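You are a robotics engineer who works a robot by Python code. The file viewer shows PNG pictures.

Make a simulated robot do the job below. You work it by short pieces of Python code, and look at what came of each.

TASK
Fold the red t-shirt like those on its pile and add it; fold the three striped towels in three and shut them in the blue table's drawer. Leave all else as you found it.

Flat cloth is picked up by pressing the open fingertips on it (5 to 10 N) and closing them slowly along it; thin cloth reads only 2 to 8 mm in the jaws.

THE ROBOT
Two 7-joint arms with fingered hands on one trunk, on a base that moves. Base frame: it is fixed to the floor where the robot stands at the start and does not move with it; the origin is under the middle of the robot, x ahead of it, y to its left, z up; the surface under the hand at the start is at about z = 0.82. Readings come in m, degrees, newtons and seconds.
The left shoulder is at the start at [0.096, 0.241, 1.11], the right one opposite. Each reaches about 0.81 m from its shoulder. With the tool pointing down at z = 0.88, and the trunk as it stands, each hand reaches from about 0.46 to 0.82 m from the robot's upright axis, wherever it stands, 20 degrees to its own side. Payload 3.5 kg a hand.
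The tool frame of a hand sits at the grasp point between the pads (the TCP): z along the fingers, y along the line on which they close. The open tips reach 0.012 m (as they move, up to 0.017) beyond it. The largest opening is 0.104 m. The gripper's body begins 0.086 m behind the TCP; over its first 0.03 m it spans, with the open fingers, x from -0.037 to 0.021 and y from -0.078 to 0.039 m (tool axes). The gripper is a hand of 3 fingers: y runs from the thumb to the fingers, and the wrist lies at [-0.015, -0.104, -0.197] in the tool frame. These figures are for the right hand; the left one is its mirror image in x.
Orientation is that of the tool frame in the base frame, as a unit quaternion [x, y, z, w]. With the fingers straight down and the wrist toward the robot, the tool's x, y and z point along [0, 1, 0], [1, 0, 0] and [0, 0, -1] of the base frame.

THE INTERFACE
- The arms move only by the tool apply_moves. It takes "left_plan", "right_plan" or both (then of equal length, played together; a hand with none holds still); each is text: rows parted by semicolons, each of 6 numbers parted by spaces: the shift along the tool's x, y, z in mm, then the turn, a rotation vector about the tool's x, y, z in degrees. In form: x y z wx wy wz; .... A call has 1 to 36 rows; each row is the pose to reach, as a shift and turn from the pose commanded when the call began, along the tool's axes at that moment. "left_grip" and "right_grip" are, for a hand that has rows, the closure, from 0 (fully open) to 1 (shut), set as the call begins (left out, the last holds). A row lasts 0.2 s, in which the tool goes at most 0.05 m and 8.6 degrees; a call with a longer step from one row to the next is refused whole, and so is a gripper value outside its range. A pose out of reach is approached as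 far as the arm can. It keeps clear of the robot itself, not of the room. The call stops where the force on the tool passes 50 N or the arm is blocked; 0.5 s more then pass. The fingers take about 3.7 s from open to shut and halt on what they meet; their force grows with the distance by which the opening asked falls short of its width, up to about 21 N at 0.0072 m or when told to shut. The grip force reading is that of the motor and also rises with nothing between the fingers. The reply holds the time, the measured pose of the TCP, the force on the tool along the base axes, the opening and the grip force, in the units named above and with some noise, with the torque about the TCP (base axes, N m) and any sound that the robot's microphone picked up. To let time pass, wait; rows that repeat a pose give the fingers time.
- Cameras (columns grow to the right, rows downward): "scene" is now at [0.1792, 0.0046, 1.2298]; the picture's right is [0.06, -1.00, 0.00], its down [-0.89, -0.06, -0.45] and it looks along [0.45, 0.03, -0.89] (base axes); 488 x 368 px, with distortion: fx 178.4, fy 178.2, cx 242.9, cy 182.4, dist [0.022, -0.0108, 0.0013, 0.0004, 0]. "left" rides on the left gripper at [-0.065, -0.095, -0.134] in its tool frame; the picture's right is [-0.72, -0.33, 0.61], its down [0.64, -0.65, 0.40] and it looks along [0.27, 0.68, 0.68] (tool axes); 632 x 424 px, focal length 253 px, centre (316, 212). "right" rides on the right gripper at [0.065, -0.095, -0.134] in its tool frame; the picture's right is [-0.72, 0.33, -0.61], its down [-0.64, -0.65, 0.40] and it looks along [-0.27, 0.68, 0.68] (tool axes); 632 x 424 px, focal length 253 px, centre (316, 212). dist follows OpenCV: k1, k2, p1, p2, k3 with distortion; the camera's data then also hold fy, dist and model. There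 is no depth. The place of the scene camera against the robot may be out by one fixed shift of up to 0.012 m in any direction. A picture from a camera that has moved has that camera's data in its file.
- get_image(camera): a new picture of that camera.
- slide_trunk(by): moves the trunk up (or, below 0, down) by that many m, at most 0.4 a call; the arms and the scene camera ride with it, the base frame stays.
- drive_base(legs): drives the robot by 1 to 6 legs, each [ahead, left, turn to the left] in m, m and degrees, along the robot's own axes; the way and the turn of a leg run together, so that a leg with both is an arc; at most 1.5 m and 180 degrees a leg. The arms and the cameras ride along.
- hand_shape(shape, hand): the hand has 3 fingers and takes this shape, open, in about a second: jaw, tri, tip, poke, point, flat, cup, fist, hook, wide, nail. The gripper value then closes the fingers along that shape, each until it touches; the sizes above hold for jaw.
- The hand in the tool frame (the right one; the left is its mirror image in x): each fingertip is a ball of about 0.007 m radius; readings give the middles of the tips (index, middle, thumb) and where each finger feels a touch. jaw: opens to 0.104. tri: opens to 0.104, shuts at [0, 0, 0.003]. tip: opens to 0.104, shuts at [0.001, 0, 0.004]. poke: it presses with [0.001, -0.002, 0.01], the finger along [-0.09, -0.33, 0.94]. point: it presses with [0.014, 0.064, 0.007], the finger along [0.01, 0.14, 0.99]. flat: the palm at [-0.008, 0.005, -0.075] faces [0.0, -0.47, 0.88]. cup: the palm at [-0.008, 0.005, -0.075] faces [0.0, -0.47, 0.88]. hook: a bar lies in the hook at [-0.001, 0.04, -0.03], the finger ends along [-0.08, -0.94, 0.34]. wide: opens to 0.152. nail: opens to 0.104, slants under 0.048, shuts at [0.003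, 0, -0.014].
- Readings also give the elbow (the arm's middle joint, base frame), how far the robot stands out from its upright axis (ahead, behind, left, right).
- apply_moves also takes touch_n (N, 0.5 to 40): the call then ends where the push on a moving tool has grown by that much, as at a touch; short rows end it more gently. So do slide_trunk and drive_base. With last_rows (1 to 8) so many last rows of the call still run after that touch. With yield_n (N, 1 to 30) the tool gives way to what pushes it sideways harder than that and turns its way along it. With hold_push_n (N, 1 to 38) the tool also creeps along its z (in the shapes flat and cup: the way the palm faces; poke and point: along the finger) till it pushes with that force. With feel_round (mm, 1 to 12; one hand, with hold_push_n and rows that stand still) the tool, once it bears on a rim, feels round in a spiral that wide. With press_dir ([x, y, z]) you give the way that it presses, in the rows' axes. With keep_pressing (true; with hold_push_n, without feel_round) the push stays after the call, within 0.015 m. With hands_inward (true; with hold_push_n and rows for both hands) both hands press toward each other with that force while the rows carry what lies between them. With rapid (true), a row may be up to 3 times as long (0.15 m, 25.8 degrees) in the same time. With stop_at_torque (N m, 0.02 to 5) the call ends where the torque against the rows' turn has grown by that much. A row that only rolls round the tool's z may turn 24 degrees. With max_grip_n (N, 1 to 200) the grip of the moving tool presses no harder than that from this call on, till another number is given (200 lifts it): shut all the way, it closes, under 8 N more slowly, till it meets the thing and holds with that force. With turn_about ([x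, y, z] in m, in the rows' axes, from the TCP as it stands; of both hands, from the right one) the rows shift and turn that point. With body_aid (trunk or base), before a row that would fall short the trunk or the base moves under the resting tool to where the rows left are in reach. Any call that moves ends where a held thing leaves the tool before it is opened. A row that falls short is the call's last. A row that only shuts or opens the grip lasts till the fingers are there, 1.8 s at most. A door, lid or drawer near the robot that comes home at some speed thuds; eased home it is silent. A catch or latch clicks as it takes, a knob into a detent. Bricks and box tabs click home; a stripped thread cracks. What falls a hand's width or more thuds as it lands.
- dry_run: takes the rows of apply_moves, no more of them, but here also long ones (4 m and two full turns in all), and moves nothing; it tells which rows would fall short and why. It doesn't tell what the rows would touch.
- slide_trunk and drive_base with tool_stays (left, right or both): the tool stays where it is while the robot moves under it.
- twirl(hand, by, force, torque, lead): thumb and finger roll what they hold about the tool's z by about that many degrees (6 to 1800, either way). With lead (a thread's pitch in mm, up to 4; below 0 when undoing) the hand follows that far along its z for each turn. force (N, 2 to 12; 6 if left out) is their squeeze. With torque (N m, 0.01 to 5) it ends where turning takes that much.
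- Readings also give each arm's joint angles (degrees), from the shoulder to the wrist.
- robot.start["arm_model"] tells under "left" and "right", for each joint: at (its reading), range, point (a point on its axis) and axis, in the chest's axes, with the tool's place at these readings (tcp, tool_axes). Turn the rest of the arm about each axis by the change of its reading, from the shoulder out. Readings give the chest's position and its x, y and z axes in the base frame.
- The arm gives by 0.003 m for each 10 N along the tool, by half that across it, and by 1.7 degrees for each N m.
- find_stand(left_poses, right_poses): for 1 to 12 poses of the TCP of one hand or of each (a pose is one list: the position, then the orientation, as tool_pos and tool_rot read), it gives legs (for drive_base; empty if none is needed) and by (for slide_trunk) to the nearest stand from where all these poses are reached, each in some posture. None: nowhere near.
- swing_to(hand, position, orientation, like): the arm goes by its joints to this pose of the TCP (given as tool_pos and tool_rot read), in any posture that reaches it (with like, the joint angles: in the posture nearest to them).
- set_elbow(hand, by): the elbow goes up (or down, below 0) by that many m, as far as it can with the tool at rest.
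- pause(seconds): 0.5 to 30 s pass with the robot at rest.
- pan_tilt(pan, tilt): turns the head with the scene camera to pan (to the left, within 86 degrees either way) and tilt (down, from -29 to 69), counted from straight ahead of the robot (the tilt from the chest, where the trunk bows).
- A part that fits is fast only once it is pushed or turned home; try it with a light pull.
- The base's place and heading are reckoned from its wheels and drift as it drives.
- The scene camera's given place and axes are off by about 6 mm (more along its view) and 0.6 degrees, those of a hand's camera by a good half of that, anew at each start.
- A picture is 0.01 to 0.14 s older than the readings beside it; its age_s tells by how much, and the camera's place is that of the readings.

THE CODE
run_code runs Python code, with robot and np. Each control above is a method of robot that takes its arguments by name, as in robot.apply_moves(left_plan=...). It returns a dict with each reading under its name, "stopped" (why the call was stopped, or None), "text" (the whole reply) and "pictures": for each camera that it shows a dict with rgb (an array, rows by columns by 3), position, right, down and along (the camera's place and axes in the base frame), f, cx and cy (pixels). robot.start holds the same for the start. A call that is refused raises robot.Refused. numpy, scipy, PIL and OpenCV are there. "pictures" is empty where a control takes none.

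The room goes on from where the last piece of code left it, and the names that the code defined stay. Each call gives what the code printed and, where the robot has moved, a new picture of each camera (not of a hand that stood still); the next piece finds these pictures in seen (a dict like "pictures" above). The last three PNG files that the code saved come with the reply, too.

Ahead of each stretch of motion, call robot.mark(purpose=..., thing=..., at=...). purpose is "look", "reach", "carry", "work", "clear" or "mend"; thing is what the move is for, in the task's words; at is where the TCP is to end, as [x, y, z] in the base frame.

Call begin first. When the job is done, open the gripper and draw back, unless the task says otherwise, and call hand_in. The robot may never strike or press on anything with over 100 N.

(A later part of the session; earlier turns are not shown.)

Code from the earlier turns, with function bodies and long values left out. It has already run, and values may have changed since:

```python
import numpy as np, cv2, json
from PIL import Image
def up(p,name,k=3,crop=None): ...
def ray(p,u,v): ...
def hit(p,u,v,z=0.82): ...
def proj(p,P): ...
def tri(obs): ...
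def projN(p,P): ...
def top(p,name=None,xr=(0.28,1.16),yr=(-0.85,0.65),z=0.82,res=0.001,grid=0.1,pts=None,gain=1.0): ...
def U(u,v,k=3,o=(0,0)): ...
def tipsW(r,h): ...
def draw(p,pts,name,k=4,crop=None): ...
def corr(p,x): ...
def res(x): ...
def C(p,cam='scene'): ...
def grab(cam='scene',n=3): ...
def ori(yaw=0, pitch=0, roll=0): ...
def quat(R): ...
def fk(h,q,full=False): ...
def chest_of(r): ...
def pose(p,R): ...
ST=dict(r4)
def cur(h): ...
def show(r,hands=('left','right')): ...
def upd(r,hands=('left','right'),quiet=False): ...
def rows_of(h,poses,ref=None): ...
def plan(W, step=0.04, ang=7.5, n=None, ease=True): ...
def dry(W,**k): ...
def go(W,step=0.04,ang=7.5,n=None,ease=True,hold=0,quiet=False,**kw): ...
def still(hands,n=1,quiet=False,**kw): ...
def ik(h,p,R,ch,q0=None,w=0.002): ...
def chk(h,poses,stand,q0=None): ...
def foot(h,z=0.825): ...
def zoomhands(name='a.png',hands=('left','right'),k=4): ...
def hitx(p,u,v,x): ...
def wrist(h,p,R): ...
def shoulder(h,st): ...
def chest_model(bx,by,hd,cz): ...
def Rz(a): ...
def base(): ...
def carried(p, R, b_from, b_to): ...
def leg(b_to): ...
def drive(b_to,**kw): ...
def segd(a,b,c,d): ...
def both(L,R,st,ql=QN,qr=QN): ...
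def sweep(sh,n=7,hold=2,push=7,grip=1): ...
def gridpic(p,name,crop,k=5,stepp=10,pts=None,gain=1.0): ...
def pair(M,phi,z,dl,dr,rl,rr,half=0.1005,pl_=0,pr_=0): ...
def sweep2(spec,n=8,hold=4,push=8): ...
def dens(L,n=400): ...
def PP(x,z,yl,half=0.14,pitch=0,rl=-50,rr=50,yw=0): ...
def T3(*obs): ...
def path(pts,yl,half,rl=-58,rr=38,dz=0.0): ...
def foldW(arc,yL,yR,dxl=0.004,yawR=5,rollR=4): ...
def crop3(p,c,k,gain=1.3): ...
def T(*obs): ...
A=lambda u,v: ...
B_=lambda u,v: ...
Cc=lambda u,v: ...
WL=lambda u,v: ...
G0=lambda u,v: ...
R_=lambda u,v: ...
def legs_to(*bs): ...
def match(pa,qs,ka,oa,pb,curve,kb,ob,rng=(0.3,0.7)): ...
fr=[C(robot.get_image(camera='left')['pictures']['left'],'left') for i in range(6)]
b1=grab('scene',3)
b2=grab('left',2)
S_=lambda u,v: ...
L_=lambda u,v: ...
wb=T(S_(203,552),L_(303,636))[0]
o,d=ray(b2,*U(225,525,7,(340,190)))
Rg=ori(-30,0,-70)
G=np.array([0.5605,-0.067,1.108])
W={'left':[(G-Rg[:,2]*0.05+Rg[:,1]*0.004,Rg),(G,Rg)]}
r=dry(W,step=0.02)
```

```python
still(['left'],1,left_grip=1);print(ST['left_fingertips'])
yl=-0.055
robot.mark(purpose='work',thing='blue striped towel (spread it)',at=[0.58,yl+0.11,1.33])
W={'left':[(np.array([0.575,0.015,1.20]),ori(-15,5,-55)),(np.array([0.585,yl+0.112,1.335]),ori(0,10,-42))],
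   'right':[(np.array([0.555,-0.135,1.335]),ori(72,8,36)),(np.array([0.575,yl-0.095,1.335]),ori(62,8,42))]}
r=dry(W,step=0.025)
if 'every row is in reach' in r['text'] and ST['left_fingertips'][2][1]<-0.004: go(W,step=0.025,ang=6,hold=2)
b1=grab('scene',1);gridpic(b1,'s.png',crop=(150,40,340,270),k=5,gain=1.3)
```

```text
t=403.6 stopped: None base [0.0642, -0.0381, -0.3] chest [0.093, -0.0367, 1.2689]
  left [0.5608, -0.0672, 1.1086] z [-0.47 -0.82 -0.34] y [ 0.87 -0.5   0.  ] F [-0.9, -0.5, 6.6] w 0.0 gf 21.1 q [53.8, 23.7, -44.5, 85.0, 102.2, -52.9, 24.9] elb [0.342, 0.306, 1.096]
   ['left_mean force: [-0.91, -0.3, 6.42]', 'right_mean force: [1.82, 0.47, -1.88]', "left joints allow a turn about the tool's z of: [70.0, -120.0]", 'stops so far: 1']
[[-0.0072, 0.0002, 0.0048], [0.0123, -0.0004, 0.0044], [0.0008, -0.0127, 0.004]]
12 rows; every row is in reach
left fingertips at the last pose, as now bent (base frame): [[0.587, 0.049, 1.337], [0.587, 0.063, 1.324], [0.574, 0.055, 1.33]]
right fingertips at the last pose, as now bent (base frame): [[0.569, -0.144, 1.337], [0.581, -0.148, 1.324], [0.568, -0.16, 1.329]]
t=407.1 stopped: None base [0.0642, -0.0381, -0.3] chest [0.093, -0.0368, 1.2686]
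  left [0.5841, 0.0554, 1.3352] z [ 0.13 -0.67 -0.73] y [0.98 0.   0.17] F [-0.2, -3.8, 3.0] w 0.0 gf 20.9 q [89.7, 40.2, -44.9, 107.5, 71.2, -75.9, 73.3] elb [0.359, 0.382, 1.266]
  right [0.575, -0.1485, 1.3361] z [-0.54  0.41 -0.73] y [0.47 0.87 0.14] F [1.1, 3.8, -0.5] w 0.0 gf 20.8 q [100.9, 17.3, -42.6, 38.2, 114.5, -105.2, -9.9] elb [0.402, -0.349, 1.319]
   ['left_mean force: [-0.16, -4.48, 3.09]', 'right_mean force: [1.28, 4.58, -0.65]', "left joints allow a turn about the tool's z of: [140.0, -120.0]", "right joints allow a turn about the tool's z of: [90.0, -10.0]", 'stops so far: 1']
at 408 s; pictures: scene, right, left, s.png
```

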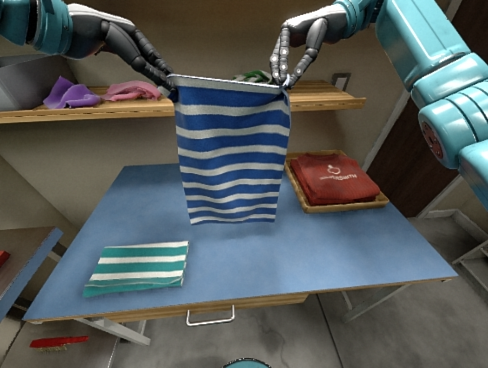

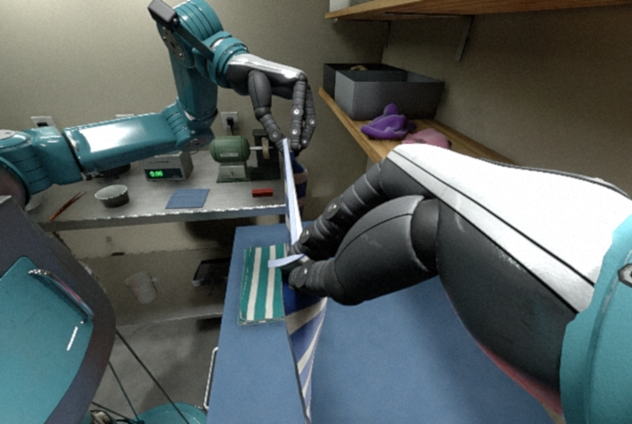

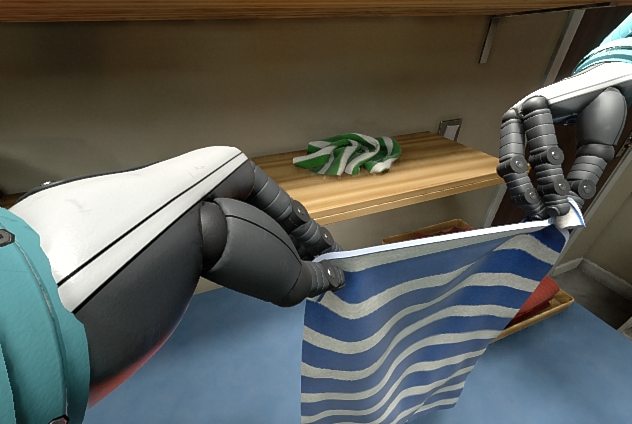

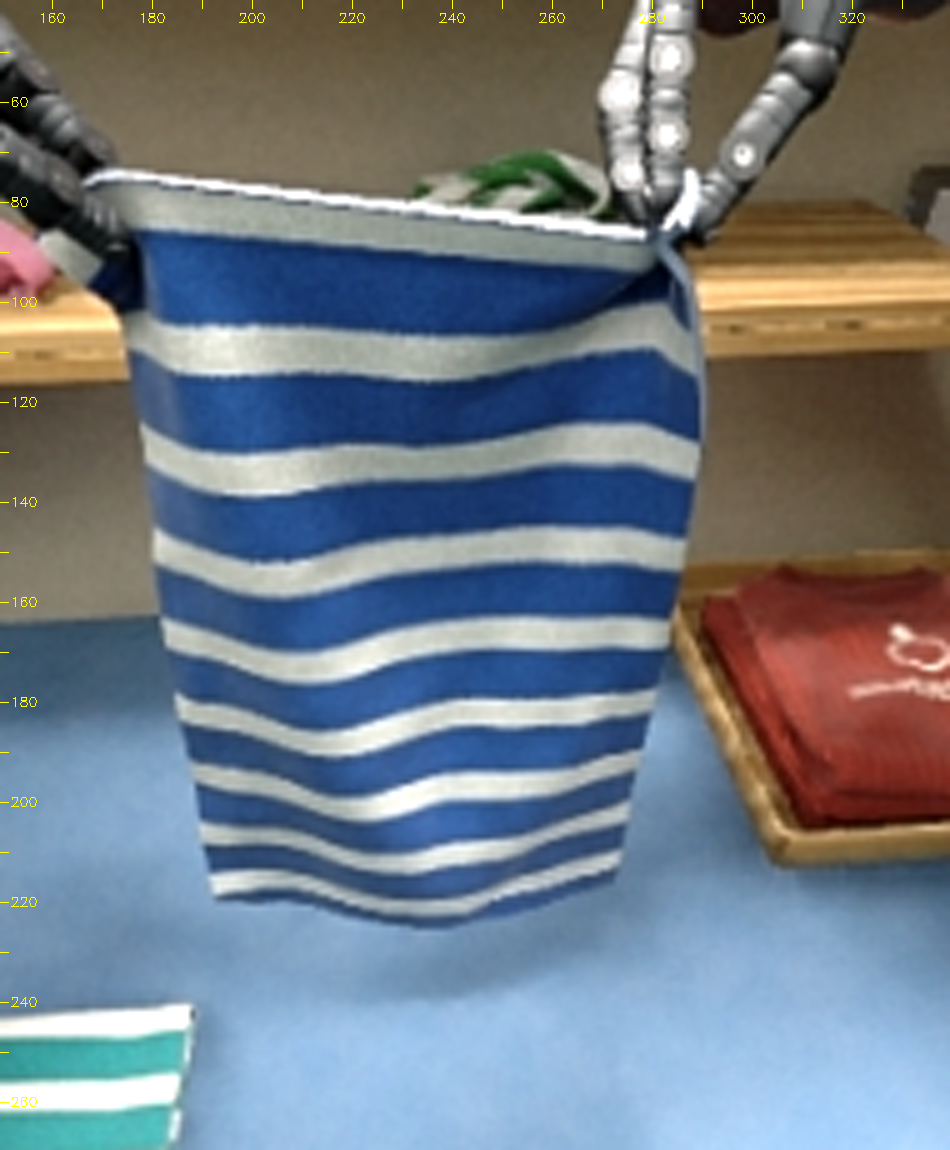

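```python
def PB(x,z,pt,yl,half,yawR,rl,rr,dx=0.004,yawL=0):
    return (np.array([x+dx,yl+half,z]),ori(yawL,pt,rl)),(np.array([x-dx,yl-half,z]),ori(yawR,pt,rr))
def pathB(pts,yl,half):
    W={'left':[],'right':[]}
    for x,z,pt,yw,rl,rr in pts:
        L,R=PB(x,z,pt,yl,half,yw,rl,rr);W['left'].append(L);W['right'].append(R)
    return W
yl=-0.05
W=pathB([(0.705,1.285,15,36,-42,45)],yl,0.1005)
Wall=pathB([(0.705,1.285,15,36,-42,45),(0.70,1.235,15,36,-42,45),(0.60,1.16,12,42,-42,45),(0.51,1.07,6,45,-42,45),(0.44,0.99,0,45,-42,45),(0.43,0.93,-10,45,-40,45),(0.52,0.86,-25,40,-36,45)],yl,0.1005)
r=dry(Wall,step=0.03)
robot.mark(purpose='work',thing='blue striped towel (lay it down and fold the first third)',at=list(W['right'][-1][0]))
if 'every row is in reach' in dry(W,step=0.02)['text']: go(W,step=0.018,ang=4,hold=2)
b1=grab('scene',1);b2=grab('right',1);b3=grab('left',1);gridpic(b1,'s.png',crop=(160,60,310,230),k=6,gain=1.3)
```

```text
25 rows; right hand would fall short: row 2, 3, 4 (row 2: the arm is stretched; short by 0.037 m and 5.0 degrees; another posture of the arm reaches the last pose; with body_aid the robot looks for a place from which the rows are in reach)
left fingertips at the last pose, as now bent (base frame): [[0.526, 0.044, 0.859], [0.52, 0.058, 0.851], [0.512, 0.05, 0.861]]
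right fingertips at the last pose, as now bent (base frame): [[0.514, -0.147, 0.861], [0.518, -0.154, 0.847], [0.507, -0.161, 0.86]]
8 rows; every row is in reach
left fingertips at the last pose, as now bent (base frame): [[0.711, 0.044, 1.287], [0.713, 0.057, 1.274], [0.699, 0.05, 1.278]]
right fingertips at the last pose, as now bent (base frame): [[0.697, -0.145, 1.287], [0.707, -0.148, 1.276], [0.692, -0.157, 1.277]]
t=413.3 stopped: None base [0.0642, -0.0382, -0.3] chest [0.0932, -0.0369, 1.2682]
  left [0.7105, 0.0509, 1.2841] z [ 0.19 -0.67 -0.72] y [ 0.97 -0.    0.26] F [-0.4, -2.7, 3.5] w 0.0 gf 20.8 q [85.5, 30.7, -49.5, 81.5, 67.0, -58.6, 52.3] elb [0.385, 0.3379, 1.242]
  right [0.6988, -0.1516, 1.2841] z [-0.27  0.68 -0.69] y [0.78 0.57 0.26] F [0.7, 2.1, 0.5] w 0.0 gf 13.0 q [102.2, 10.6, -41.2, 11.1, 105.7, -85.1, -23.1] elb [0.406, -0.315, 1.327]
   ['left_mean force: [-0.26, -2.61, 3.63]', 'right_mean force: [0.1, 2.57, 0.69]', "left joints allow a turn about the tool's z of: [70.0, -90.0]", "right joints allow a turn about the tool's z of: [60.0, 0.0]", 'stops so far: 1']
at 415 s; pictures: scene, right, left, s.png
```

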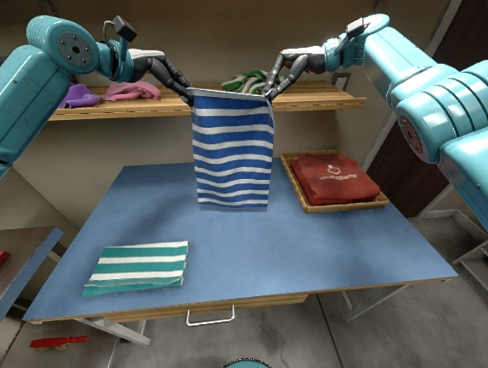

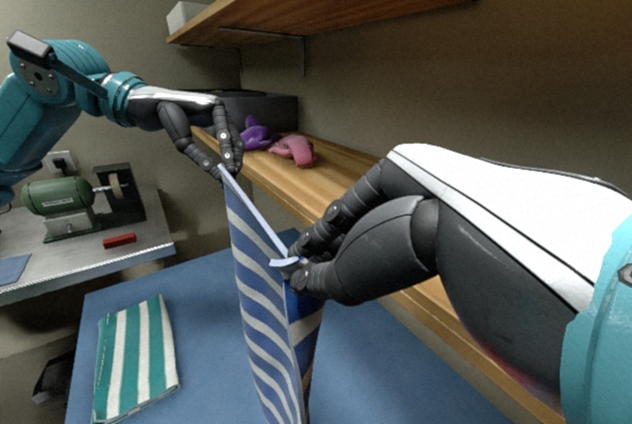

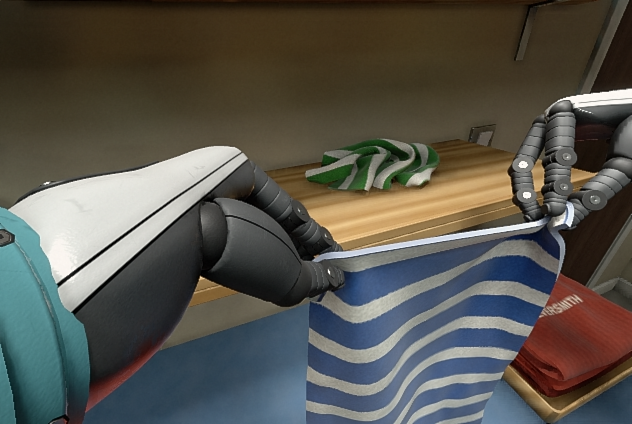

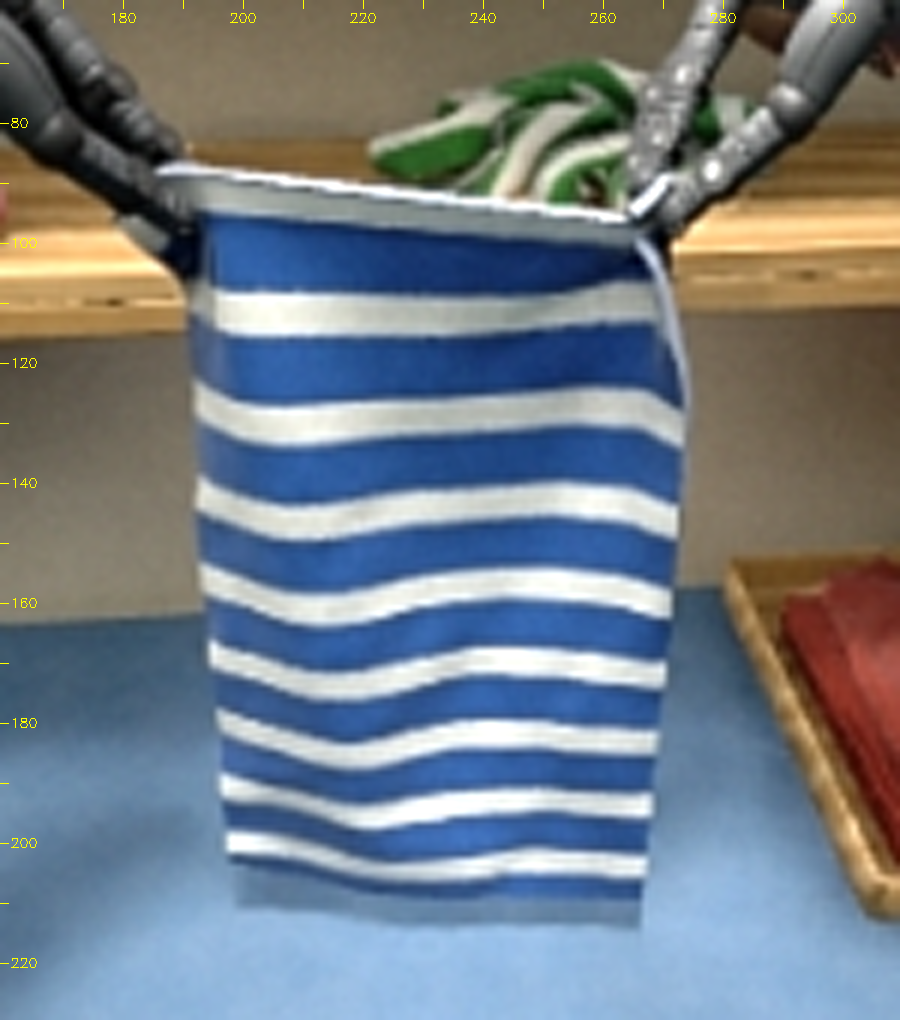

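```python
fr=[C(robot.get_image(camera='scene')['pictures']['scene'],'scene') for i in range(8)]
Image.fromarray(cv2.resize(np.hstack([f['rgb'][160:230,180:290] for f in fr]),None,fx=2.2,fy=2.2,interpolation=cv2.INTER_CUBIC)).save('seq.png')
b1=grab('scene',1);GR_L=grab('left',2);GR_S=b1
gridpic(b1,'s.png',crop=(160,60,310,230),k=6,gain=1.3)
W=pathB([(0.692,1.245,15,33,-42,45),(0.655,1.215,14,35,-42,45),(0.59,1.168,12,40,-42,45),(0.51,1.083,6,43,-42,45),(0.45,1.012,0,45,-42,45)],yl,0.1005)
r=dry(W,step=0.025)
```

```text
17 rows; every row is in reach
left fingertips at the last pose, as now bent (base frame): [[0.456, 0.043, 1.014], [0.454, 0.056, 1.002], [0.443, 0.049, 1.008]]
right fingertips at the last pose, as now bent (base frame): [[0.444, -0.145, 1.016], [0.452, -0.148, 1.001], [0.439, -0.16, 1.007]]
at 417 s; pictures: scene, seq.png, s.png
```

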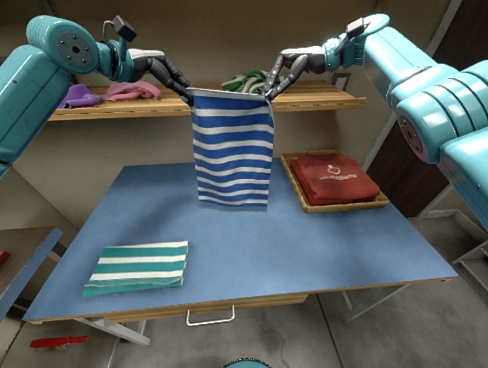

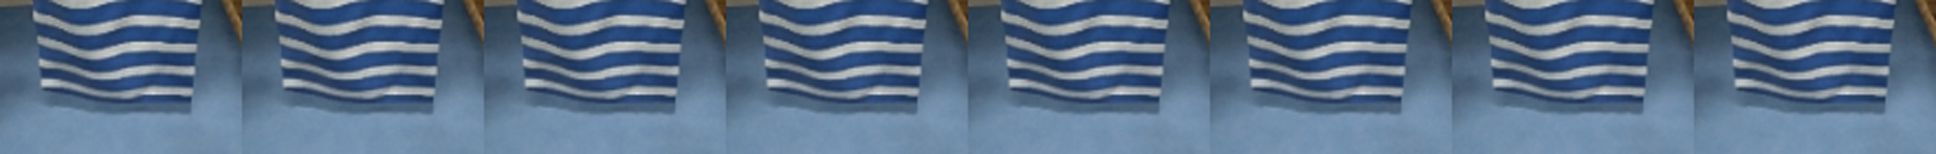

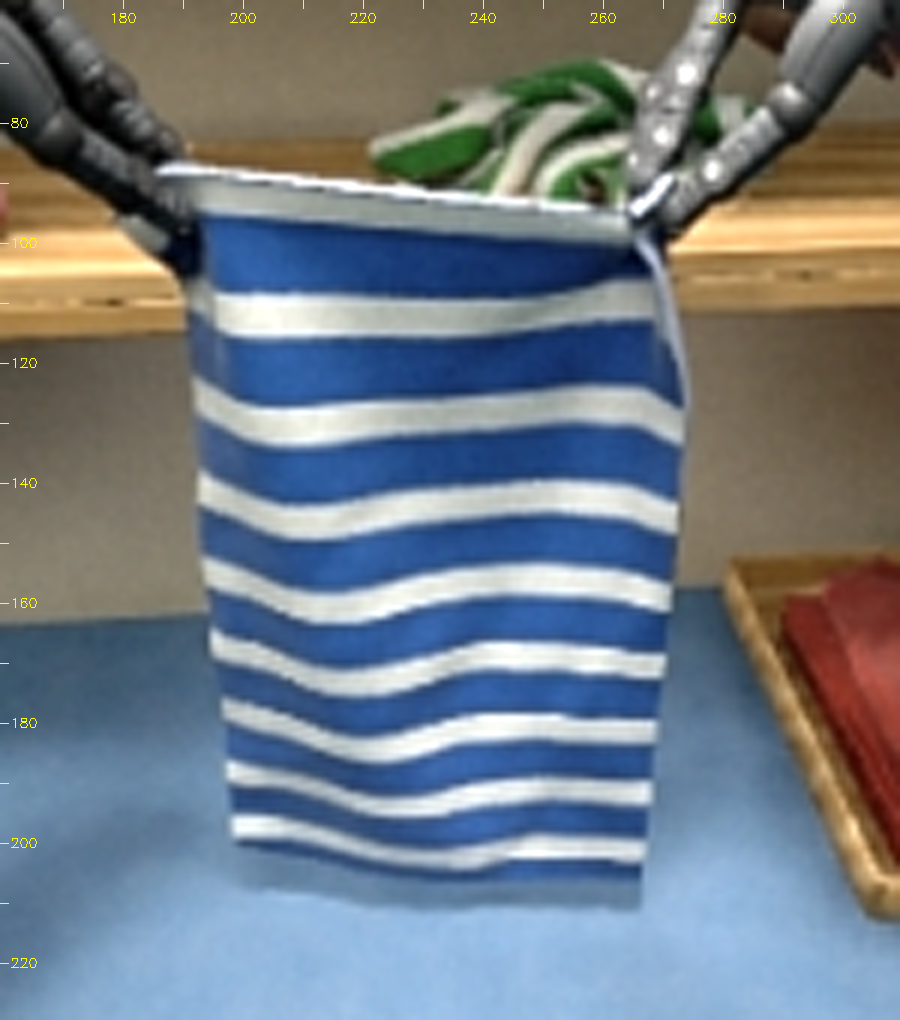

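```python
for x in (0.69,0.71,0.73): print(x,[np.round(hitx(b1,*U(*q,6,(160,60)),x),3) for q in [(233,845),(430,880),(643,880)]])
r=go(W,step=0.025)
b1=grab('scene',3);top(b1,'t.png',xr=(0.3,0.9),yr=(-0.35,0.25),res=0.0006,gain=1.1,grid=0.05,z=0.824)
```

```text
0.69 [array([0.69 , 0.088, 0.911]), array([ 0.69 , -0.035,  0.862]), array([ 0.69 , -0.181,  0.845])]
0.71 [array([0.71 , 0.093, 0.889]), array([ 0.71 , -0.034,  0.839]), array([ 0.71 , -0.187,  0.821])]
0.73 [array([0.73 , 0.099, 0.868]), array([ 0.73 , -0.034,  0.815]), array([ 0.73 , -0.193,  0.797])]
t=420.8 stopped: None base [0.0642, -0.0381, -0.3] chest [0.0929, -0.0366, 1.2689]
  left [0.4534, 0.0499, 1.0117] z [ 0.   -0.67 -0.74] y [1. 0. 0.] F [0.0, -3.6, 3.9] w 0.0 gf 20.6 q [36.9, 57.0, -55.3, 137.8, 29.9, -52.0, 91.8] elb [0.226, 0.443, 1.12]
  right [0.4466, -0.1497, 1.0135] z [-0.5   0.5  -0.71] y [ 0.71  0.71 -0.  ] F [1.7, 4.1, 0.4] w 0.0 gf 21.0 q [45.1, 51.6, -49.0, 107.2, 105.3, -59.1, 3.9] elb [0.258, -0.501, 1.124]
   ["left joints allow a turn about the tool's z of: [40.0, -100.0]", "right joints allow a turn about the tool's z of: [200.0, -140.0]", 'stops so far: 1']
at 422 s; pictures: scene, right, left, t.png
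```

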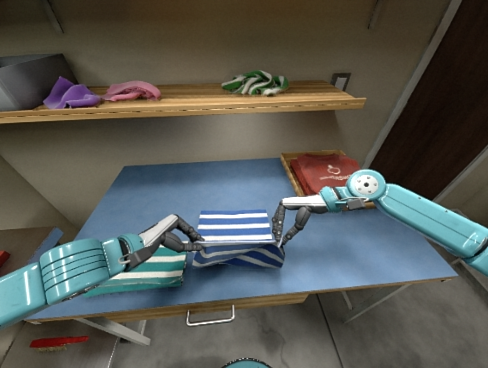

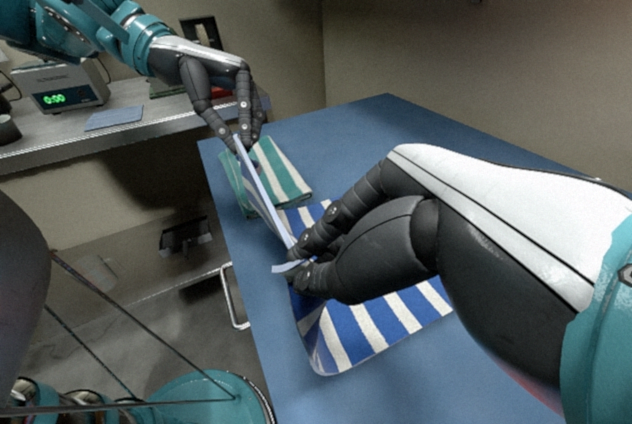

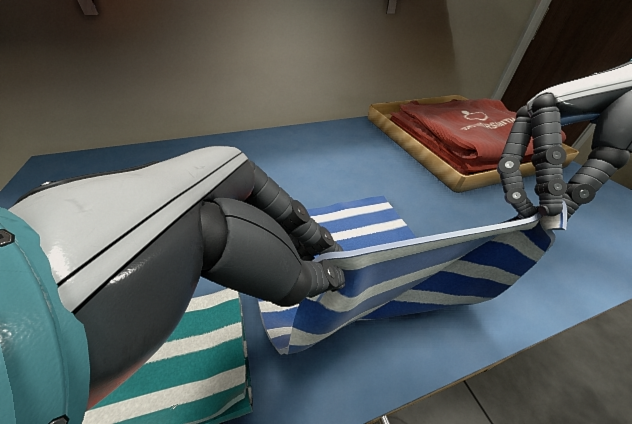

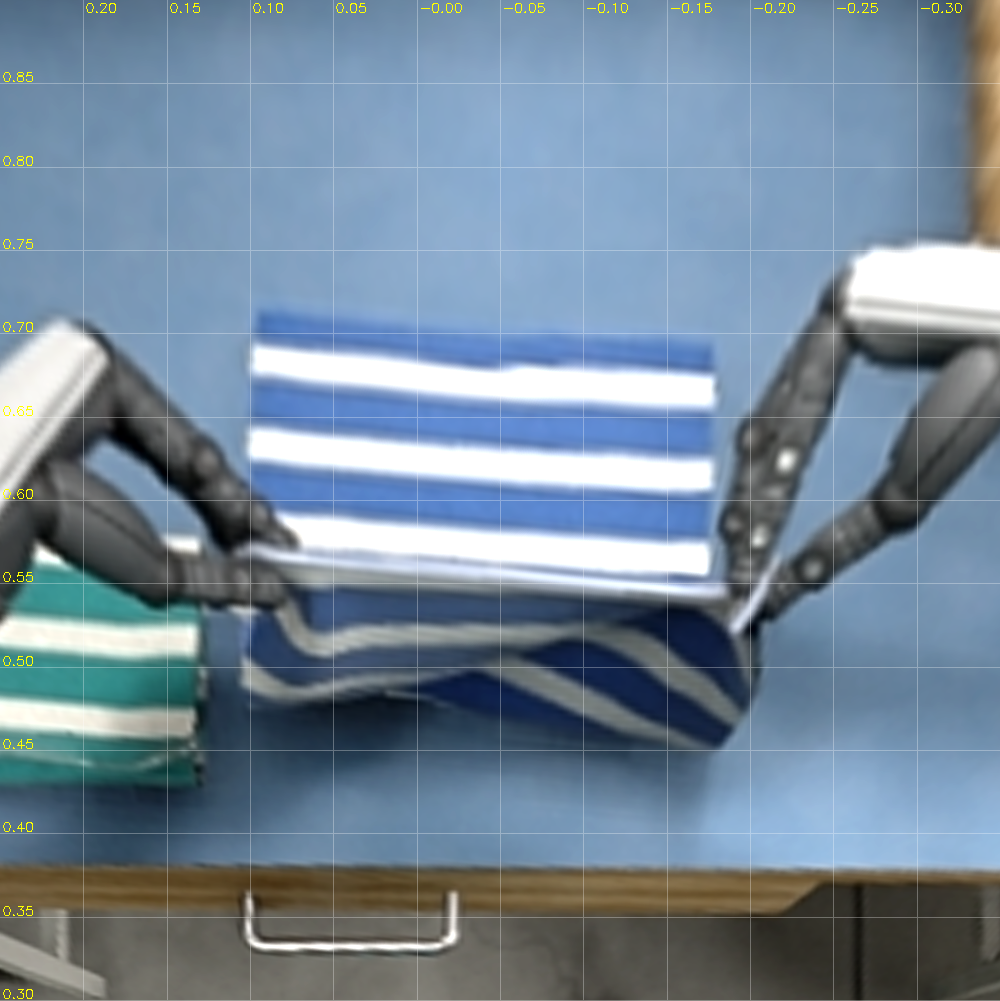

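```python
W={'left':[(np.array([0.438,0.072,0.975]),ori(-2,-4,-42)),(np.array([0.433,0.085,0.936]),ori(-3,-10,-41)),(np.array([0.463,0.085,0.897]),ori(-3,-18,-39)),(np.array([0.498,0.083,0.872]),ori(-3,-24,-37)),(np.array([0.522,0.082,0.858]),ori(-3,-27,-36))],
   'right':[(np.array([0.424,-0.128,1.0]),ori(45,-4,45)),(np.array([0.421,-0.114,0.962]),ori(45,-10,45)),(np.array([0.458,-0.114,0.915]),ori(43,-16,45)),(np.array([0.50,-0.116,0.881]),ori(41,-21,45)),(np.array([0.527,-0.117,0.863]),ori(40,-24,45))]}
print([round(float(np.linalg.norm(a[0]-b[0])),4) for a,b in zip(W['left'],W['right'])])
robot.mark(purpose='work',thing='blue striped towel (fold the first third)',at=list(W['right'][-1][0]))
r=dry(W,step=0.018)
if 'every row is in reach' in r['text']:
    go(W,step=0.018)
    b1=grab('scene',3);top(b1,'t.png',xr=(0.3,0.9),yr=(-0.35,0.25),res=0.0006,gain=1.0,grid=0.05,z=0.828)
```

```text
[0.202, 0.201, 0.1999, 0.1992, 0.1991]
14 rows; every row is in reach
left fingertips at the last pose, as now bent (base frame): [[0.523, 0.075, 0.858], [0.518, 0.09, 0.85], [0.51, 0.082, 0.86]]
right fingertips at the last pose, as now bent (base frame): [[0.523, -0.112, 0.866], [0.53, -0.122, 0.847], [0.518, -0.128, 0.861]]
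t=424.7 stopped: None base [0.0642, -0.0381, -0.3] chest [0.093, -0.0366, 1.2692]
  left [0.5213, 0.0814, 0.858] z [-0.4  -0.57 -0.72] y [ 0.89 -0.05 -0.46] F [0.0, -4.1, 3.3] w 0.0 gf 21.2 q [49.8, 41.8, -68.1, 89.8, 72.0, -50.7, 54.9] elb [0.294, 0.384, 1.104]
  right [0.5262, -0.1164, 0.8637] z [-0.68  0.36 -0.64] y [ 0.7   0.59 -0.4 ] F [1.6, 6.0, -0.7] w 0.0 gf 20.7 q [54.7, 22.2, -60.8, 56.9, 94.8, -70.0, 0.8] elb [0.3421, -0.369, 1.093]
   ["left joints allow a turn about the tool's z of: [80.0, -110.0]", "right joints allow a turn about the tool's z of: [90.0, -30.0]", 'stops so far: 1']
at 425 s; pictures: scene, right, left, t.png
```

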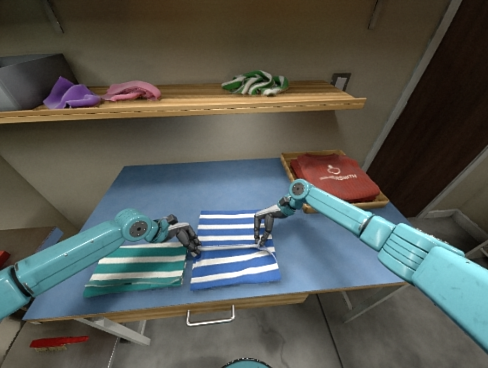

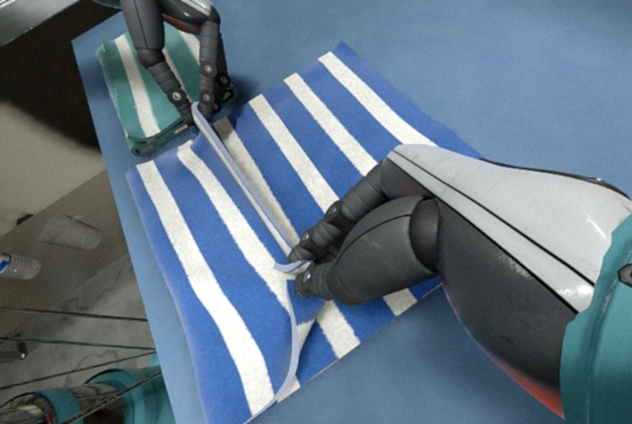

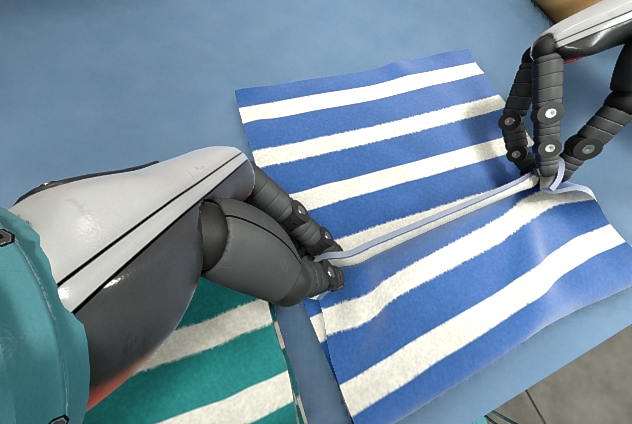

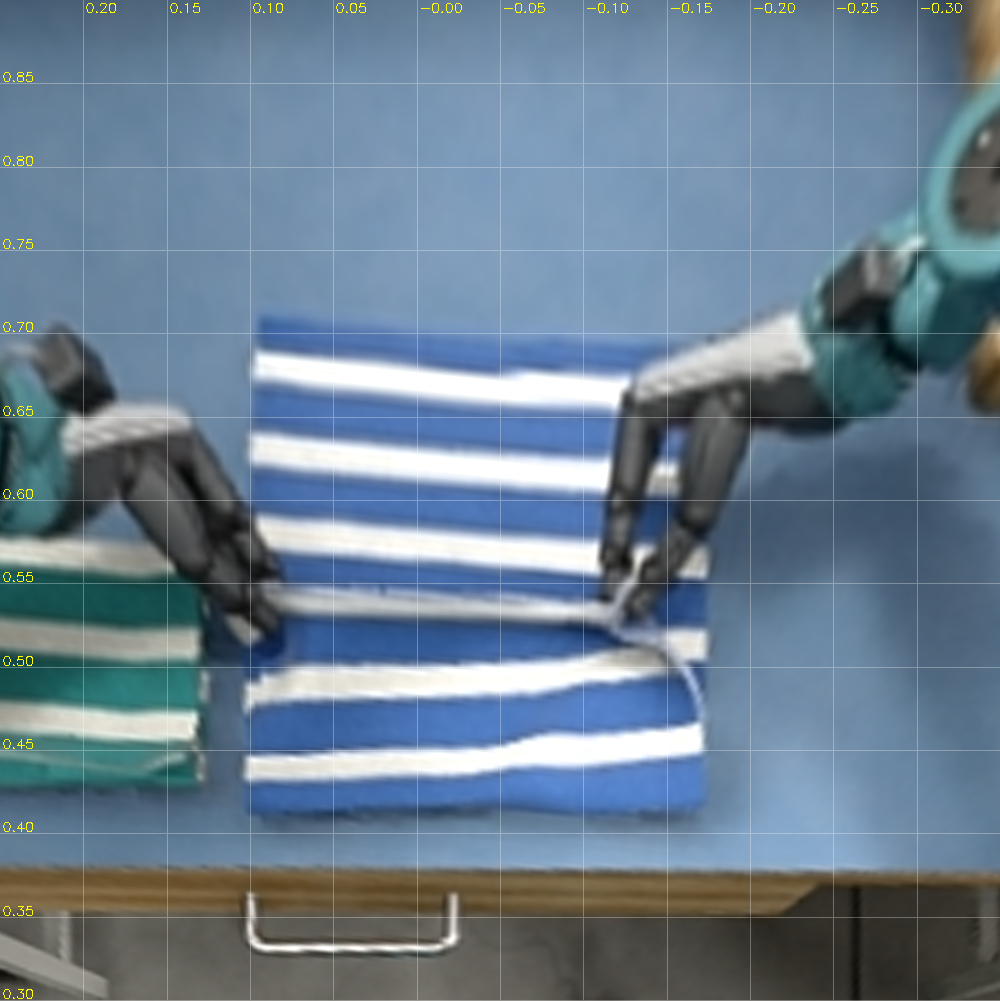

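```python
(pl,Rl),(pr,Rr)=cur('left'),cur('right')
W={'left':[(np.array([0.505,0.082,0.882]),Rl),(np.array([0.503,0.083,0.874]),Rl),(np.array([0.519,0.083,0.858]),Rl)],
   'right':[(np.array([0.478,-0.110,0.915]),ori(48,-18,45)),(np.array([0.468,-0.111,0.89]),ori(52,-20,45)),(np.array([0.492,-0.112,0.862]),ori(55,-22,45))]}
print([round(float(np.linalg.norm(a[0]-b[0])),4) for a,b in zip(W['left'],W['right'])])
r=dry(W,step=0.018)
if 'every row is in reach' in r['text']:
    go(W,step=0.018)
    b1=grab('scene',3);top(b1,'t.png',xr=(0.3,0.9),yr=(-0.35,0.25),res=0.0006,gain=1.0,grid=0.05,z=0.828)
```

```text
[0.1967, 0.1978, 0.1969]
9 rows; every row is in reach
left fingertips at the last pose, as now bent (base frame): [[0.52, 0.077, 0.859], [0.515, 0.091, 0.85], [0.507, 0.084, 0.86]]
right fingertips at the last pose, as now bent (base frame): [[0.488, -0.109, 0.863], [0.498, -0.117, 0.846], [0.487, -0.126, 0.858]]
t=426.8 stopped: None base [0.0642, -0.0381, -0.3] chest [0.093, -0.0365, 1.2685]
  left [0.5189, 0.083, 0.8583] z [-0.4  -0.57 -0.72] y [ 0.89 -0.05 -0.45] F [-1.1, -4.6, 3.6] w 0.0 gf 20.9 q [49.3, 42.3, -67.6, 90.5, 71.8, -50.9, 55.0] elb [0.292, 0.386, 1.103]
  right [0.4929, -0.1118, 0.862] z [-0.73  0.19 -0.66] y [ 0.53  0.76 -0.37] F [2.0, 5.7, -0.8] w 0.0 gf 21.9 q [55.5, 20.5, -63.7, 57.1, 96.7, -75.9, -10.0] elb [0.346, -0.36, 1.092]
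   ["left joints allow a turn about the tool's z of: [90.0, -110.0]", "right joints allow a turn about the tool's z of: [110.0, -20.0]", 'stops so far: 1']
at 427 s; pictures: scene, right, t.png
```

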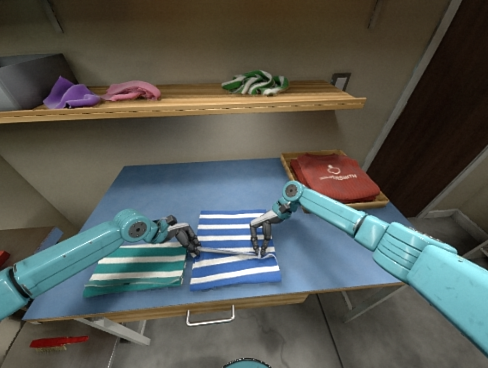

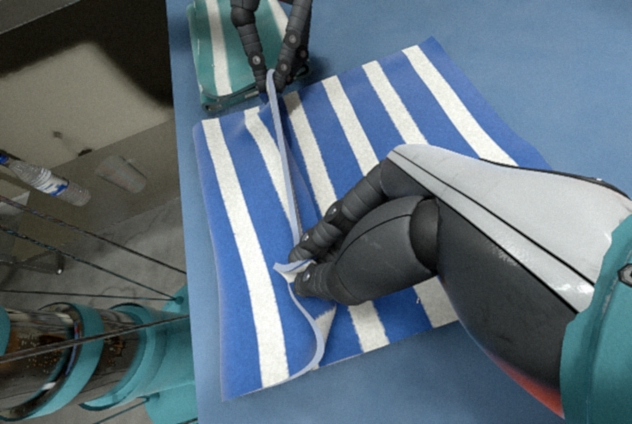

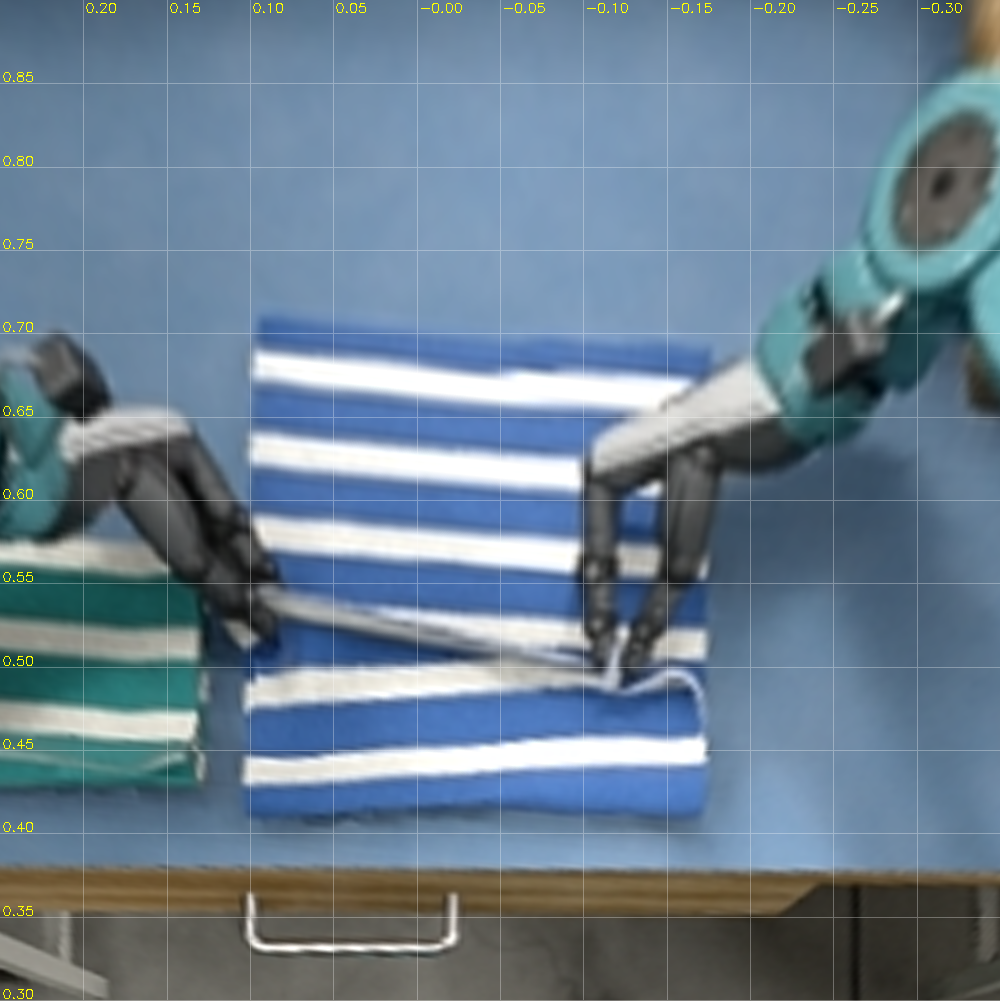

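```python
robot.mark(purpose='mend',thing='blue striped towel (square the first fold)',at=[0.494,-0.112,0.862])
W={'left':[(np.array([0.475,0.083,0.92]),ori(-3,-18,-38)),(np.array([0.438,0.084,0.95]),ori(-3,-10,-40)),(np.array([0.428,0.085,0.918]),ori(-3,-12,-40)),(np.array([0.475,0.084,0.882]),ori(-3,-22,-38)),(np.array([0.519,0.083,0.858]),ori(-3,-27,-36))],
   'right':[(np.array([0.45,-0.111,0.93]),ori(52,-15,45)),(np.array([0.412,-0.110,0.955]),ori(50,-8,45)),(np.array([0.40,-0.109,0.918]),ori(50,-10,45)),(np.array([0.448,-0.110,0.884]),ori(52,-18,45)),(np.array([0.494,-0.111,0.862]),ori(54,-22,45))]}
print([round(float(np.linalg.norm(a[0]-b[0])),4) for a,b in zip(W['left'],W['right'])])
r=dry(W,step=0.02)
if 'every row is in reach' in r['text']:
    go(W,step=0.02)
    b1=grab('scene',3);top(b1,'t.png',xr=(0.3,0.9),yr=(-0.35,0.25),res=0.0006,gain=1.0,grid=0.05,z=0.828)
```

```text
[0.1959, 0.1958, 0.196, 0.1959, 0.1956]
15 rows; every row is in reach
left fingertips at the last pose, as now bent (base frame): [[0.52, 0.077, 0.858], [0.515, 0.091, 0.849], [0.507, 0.084, 0.86]]
right fingertips at the last pose, as now bent (base frame): [[0.489, -0.109, 0.863], [0.499, -0.116, 0.846], [0.488, -0.125, 0.859]]
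t=430.3 stopped: None base [0.0642, -0.0382, -0.3] chest [0.0927, -0.0366, 1.2691]
  left [0.5186, 0.0827, 0.8579] z [-0.4  -0.57 -0.72] y [ 0.89 -0.05 -0.46] F [-1.7, -4.8, 3.3] w 0.0 gf 20.5 q [50.7, 42.6, -69.9, 90.4, 72.6, -49.6, 55.8] elb [0.294, 0.387, 1.108]
  right [0.4935, -0.1111, 0.8609] z [-0.73  0.2  -0.66] y [ 0.55  0.74 -0.38] F [1.9, 5.5, -0.8] w 0.0 gf 21.5 q [55.0, 20.4, -63.0, 57.6, 95.4, -75.6, -8.6] elb [0.344, -0.36, 1.091]
   ["left joints allow a turn about the tool's z of: [90.0, -110.0]", "right joints allow a turn about the tool's z of: [110.0, -20.0]", 'stops so far: 1']
at 430 s; pictures: scene, t.png
```

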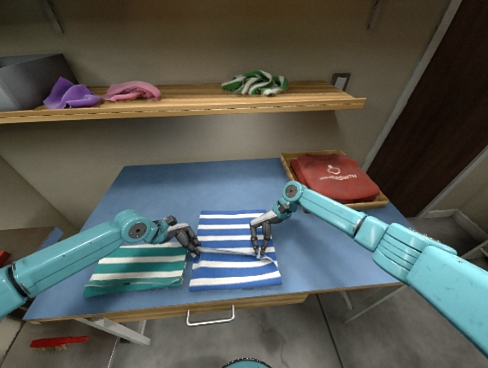

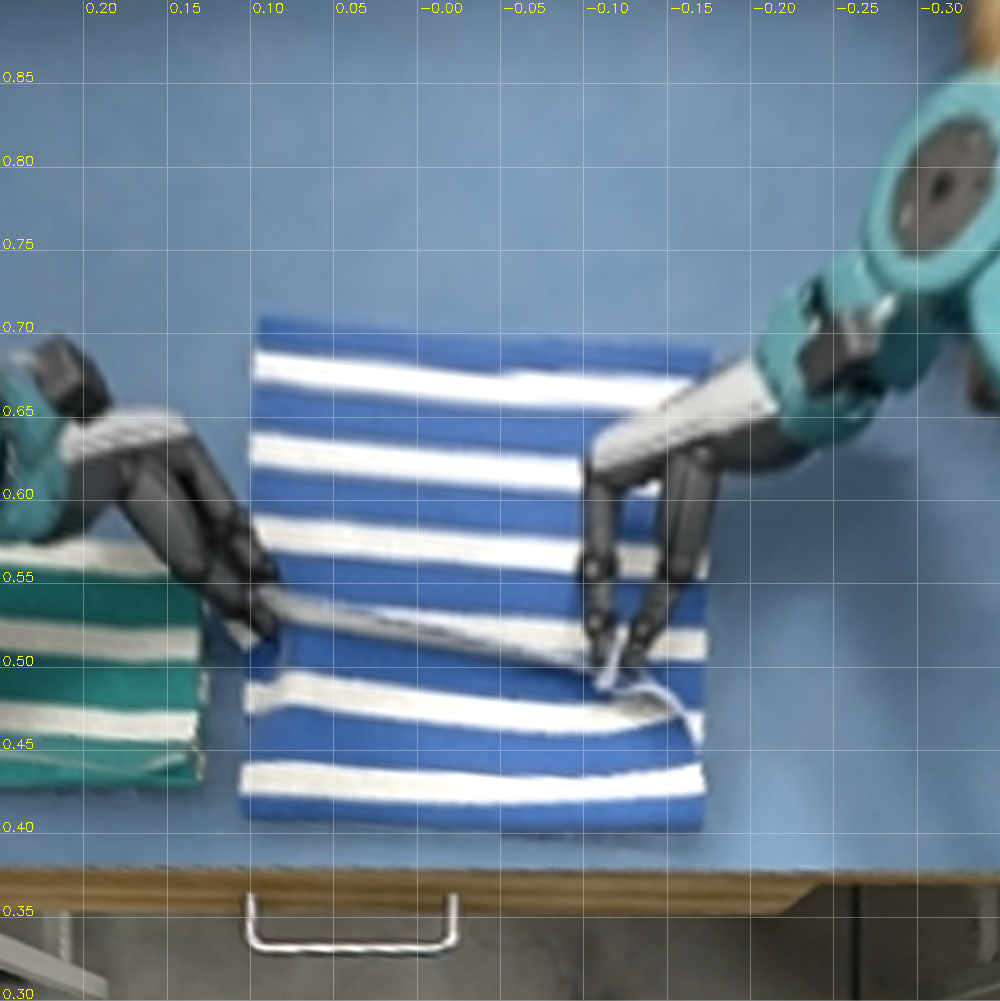

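```python
(pl,Rl),(pr,Rr)=cur('left'),cur('right')
robot.mark(purpose='clear',thing='blue striped towel',at=list(pr))
still(['left','right'],1,left_grip=0.8,right_grip=0.78,quiet=True)
gl=np.array([0.708-0.015,0.074,0.846]);gr=np.array([0.689-0.015,-0.155,0.846])
RgL,RgR=ori(-3,0,0),ori(-3,0,0)
W={'left':[(pl+[0.02,0.016,0.014],Rl),(pl+[0.045,0.022,0.028],ori(-3,-22,-30)),(np.array([0.63,0.09,0.89]),ori(-3,-10,-14)),(gl+[-0.008,0,0.02],ori(-3,-2,-2)),(gl,RgL)],
   'right':[(pr+[0.02,-0.03,0.003],Rr),(pr+[0.055,-0.07,0.012],ori(42,-18,40)),(np.array([0.615,-0.175,0.89]),ori(17,-8,18)),(gr+[-0.008,0,0.02],ori(0,-2,3)),(gr,RgR)]}
robot.mark(purpose='reach',thing="blue towel's far corners",at=list(gr))
r=dry(W,step=0.025)
if 'every row is in reach' in r['text']:
    go({h:W[h][:1] for h in W},n=2,quiet=True)
    go({h:W[h][1:] for h in W},step=0.025,left_grip=0.6,right_grip=0.6)
    b1=grab('scene',3);top(b1,'t.png',xr=(0.3,0.9),yr=(-0.35,0.25),res=0.0006,gain=1.0,grid=0.05,z=0.828);zoomhands('z.png')
```

```text
13 rows; every row is in reach
left fingertips at the last pose, as now bent (base frame): [[0.712, 0.07, 0.843], [0.712, 0.087, 0.843], [0.676, 0.077, 0.844]]
right fingertips at the last pose, as now bent (base frame): [[0.694, -0.15, 0.842], [0.694, -0.167, 0.842], [0.655, -0.154, 0.843]]
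t=436.0 stopped: None base [0.0642, -0.0381, -0.3] chest [0.0929, -0.0365, 1.2694]
  left [0.6934, 0.0735, 0.847] z [ 0.01 -0.   -1.  ] y [ 1.   -0.05  0.01] F [-0.1, -0.3, 0.4] w 0.0397 gf 0.1 q [65.0, 15.6, -80.5, 57.5, 34.0, -49.7, 54.9] elb [0.375, 0.256, 1.124]
  right [0.6749, -0.154, 0.8462] z [ 0. -0. -1.] y [ 1.   -0.05  0.  ] F [0.5, -0.1, 0.1] w 0.04 gf 0.0 q [59.3, 16.6, -72.1, 64.1, 25.3, -58.0, 58.8] elb [0.359, -0.338, 1.103]
   ["left joints allow a turn about the tool's z of: [30.0, -50.0]", "right joints allow a turn about the tool's z of: [50.0, -60.0]", 'stops so far: 1']
at 436 s; pictures: scene, right, left, t.png, z.png
```

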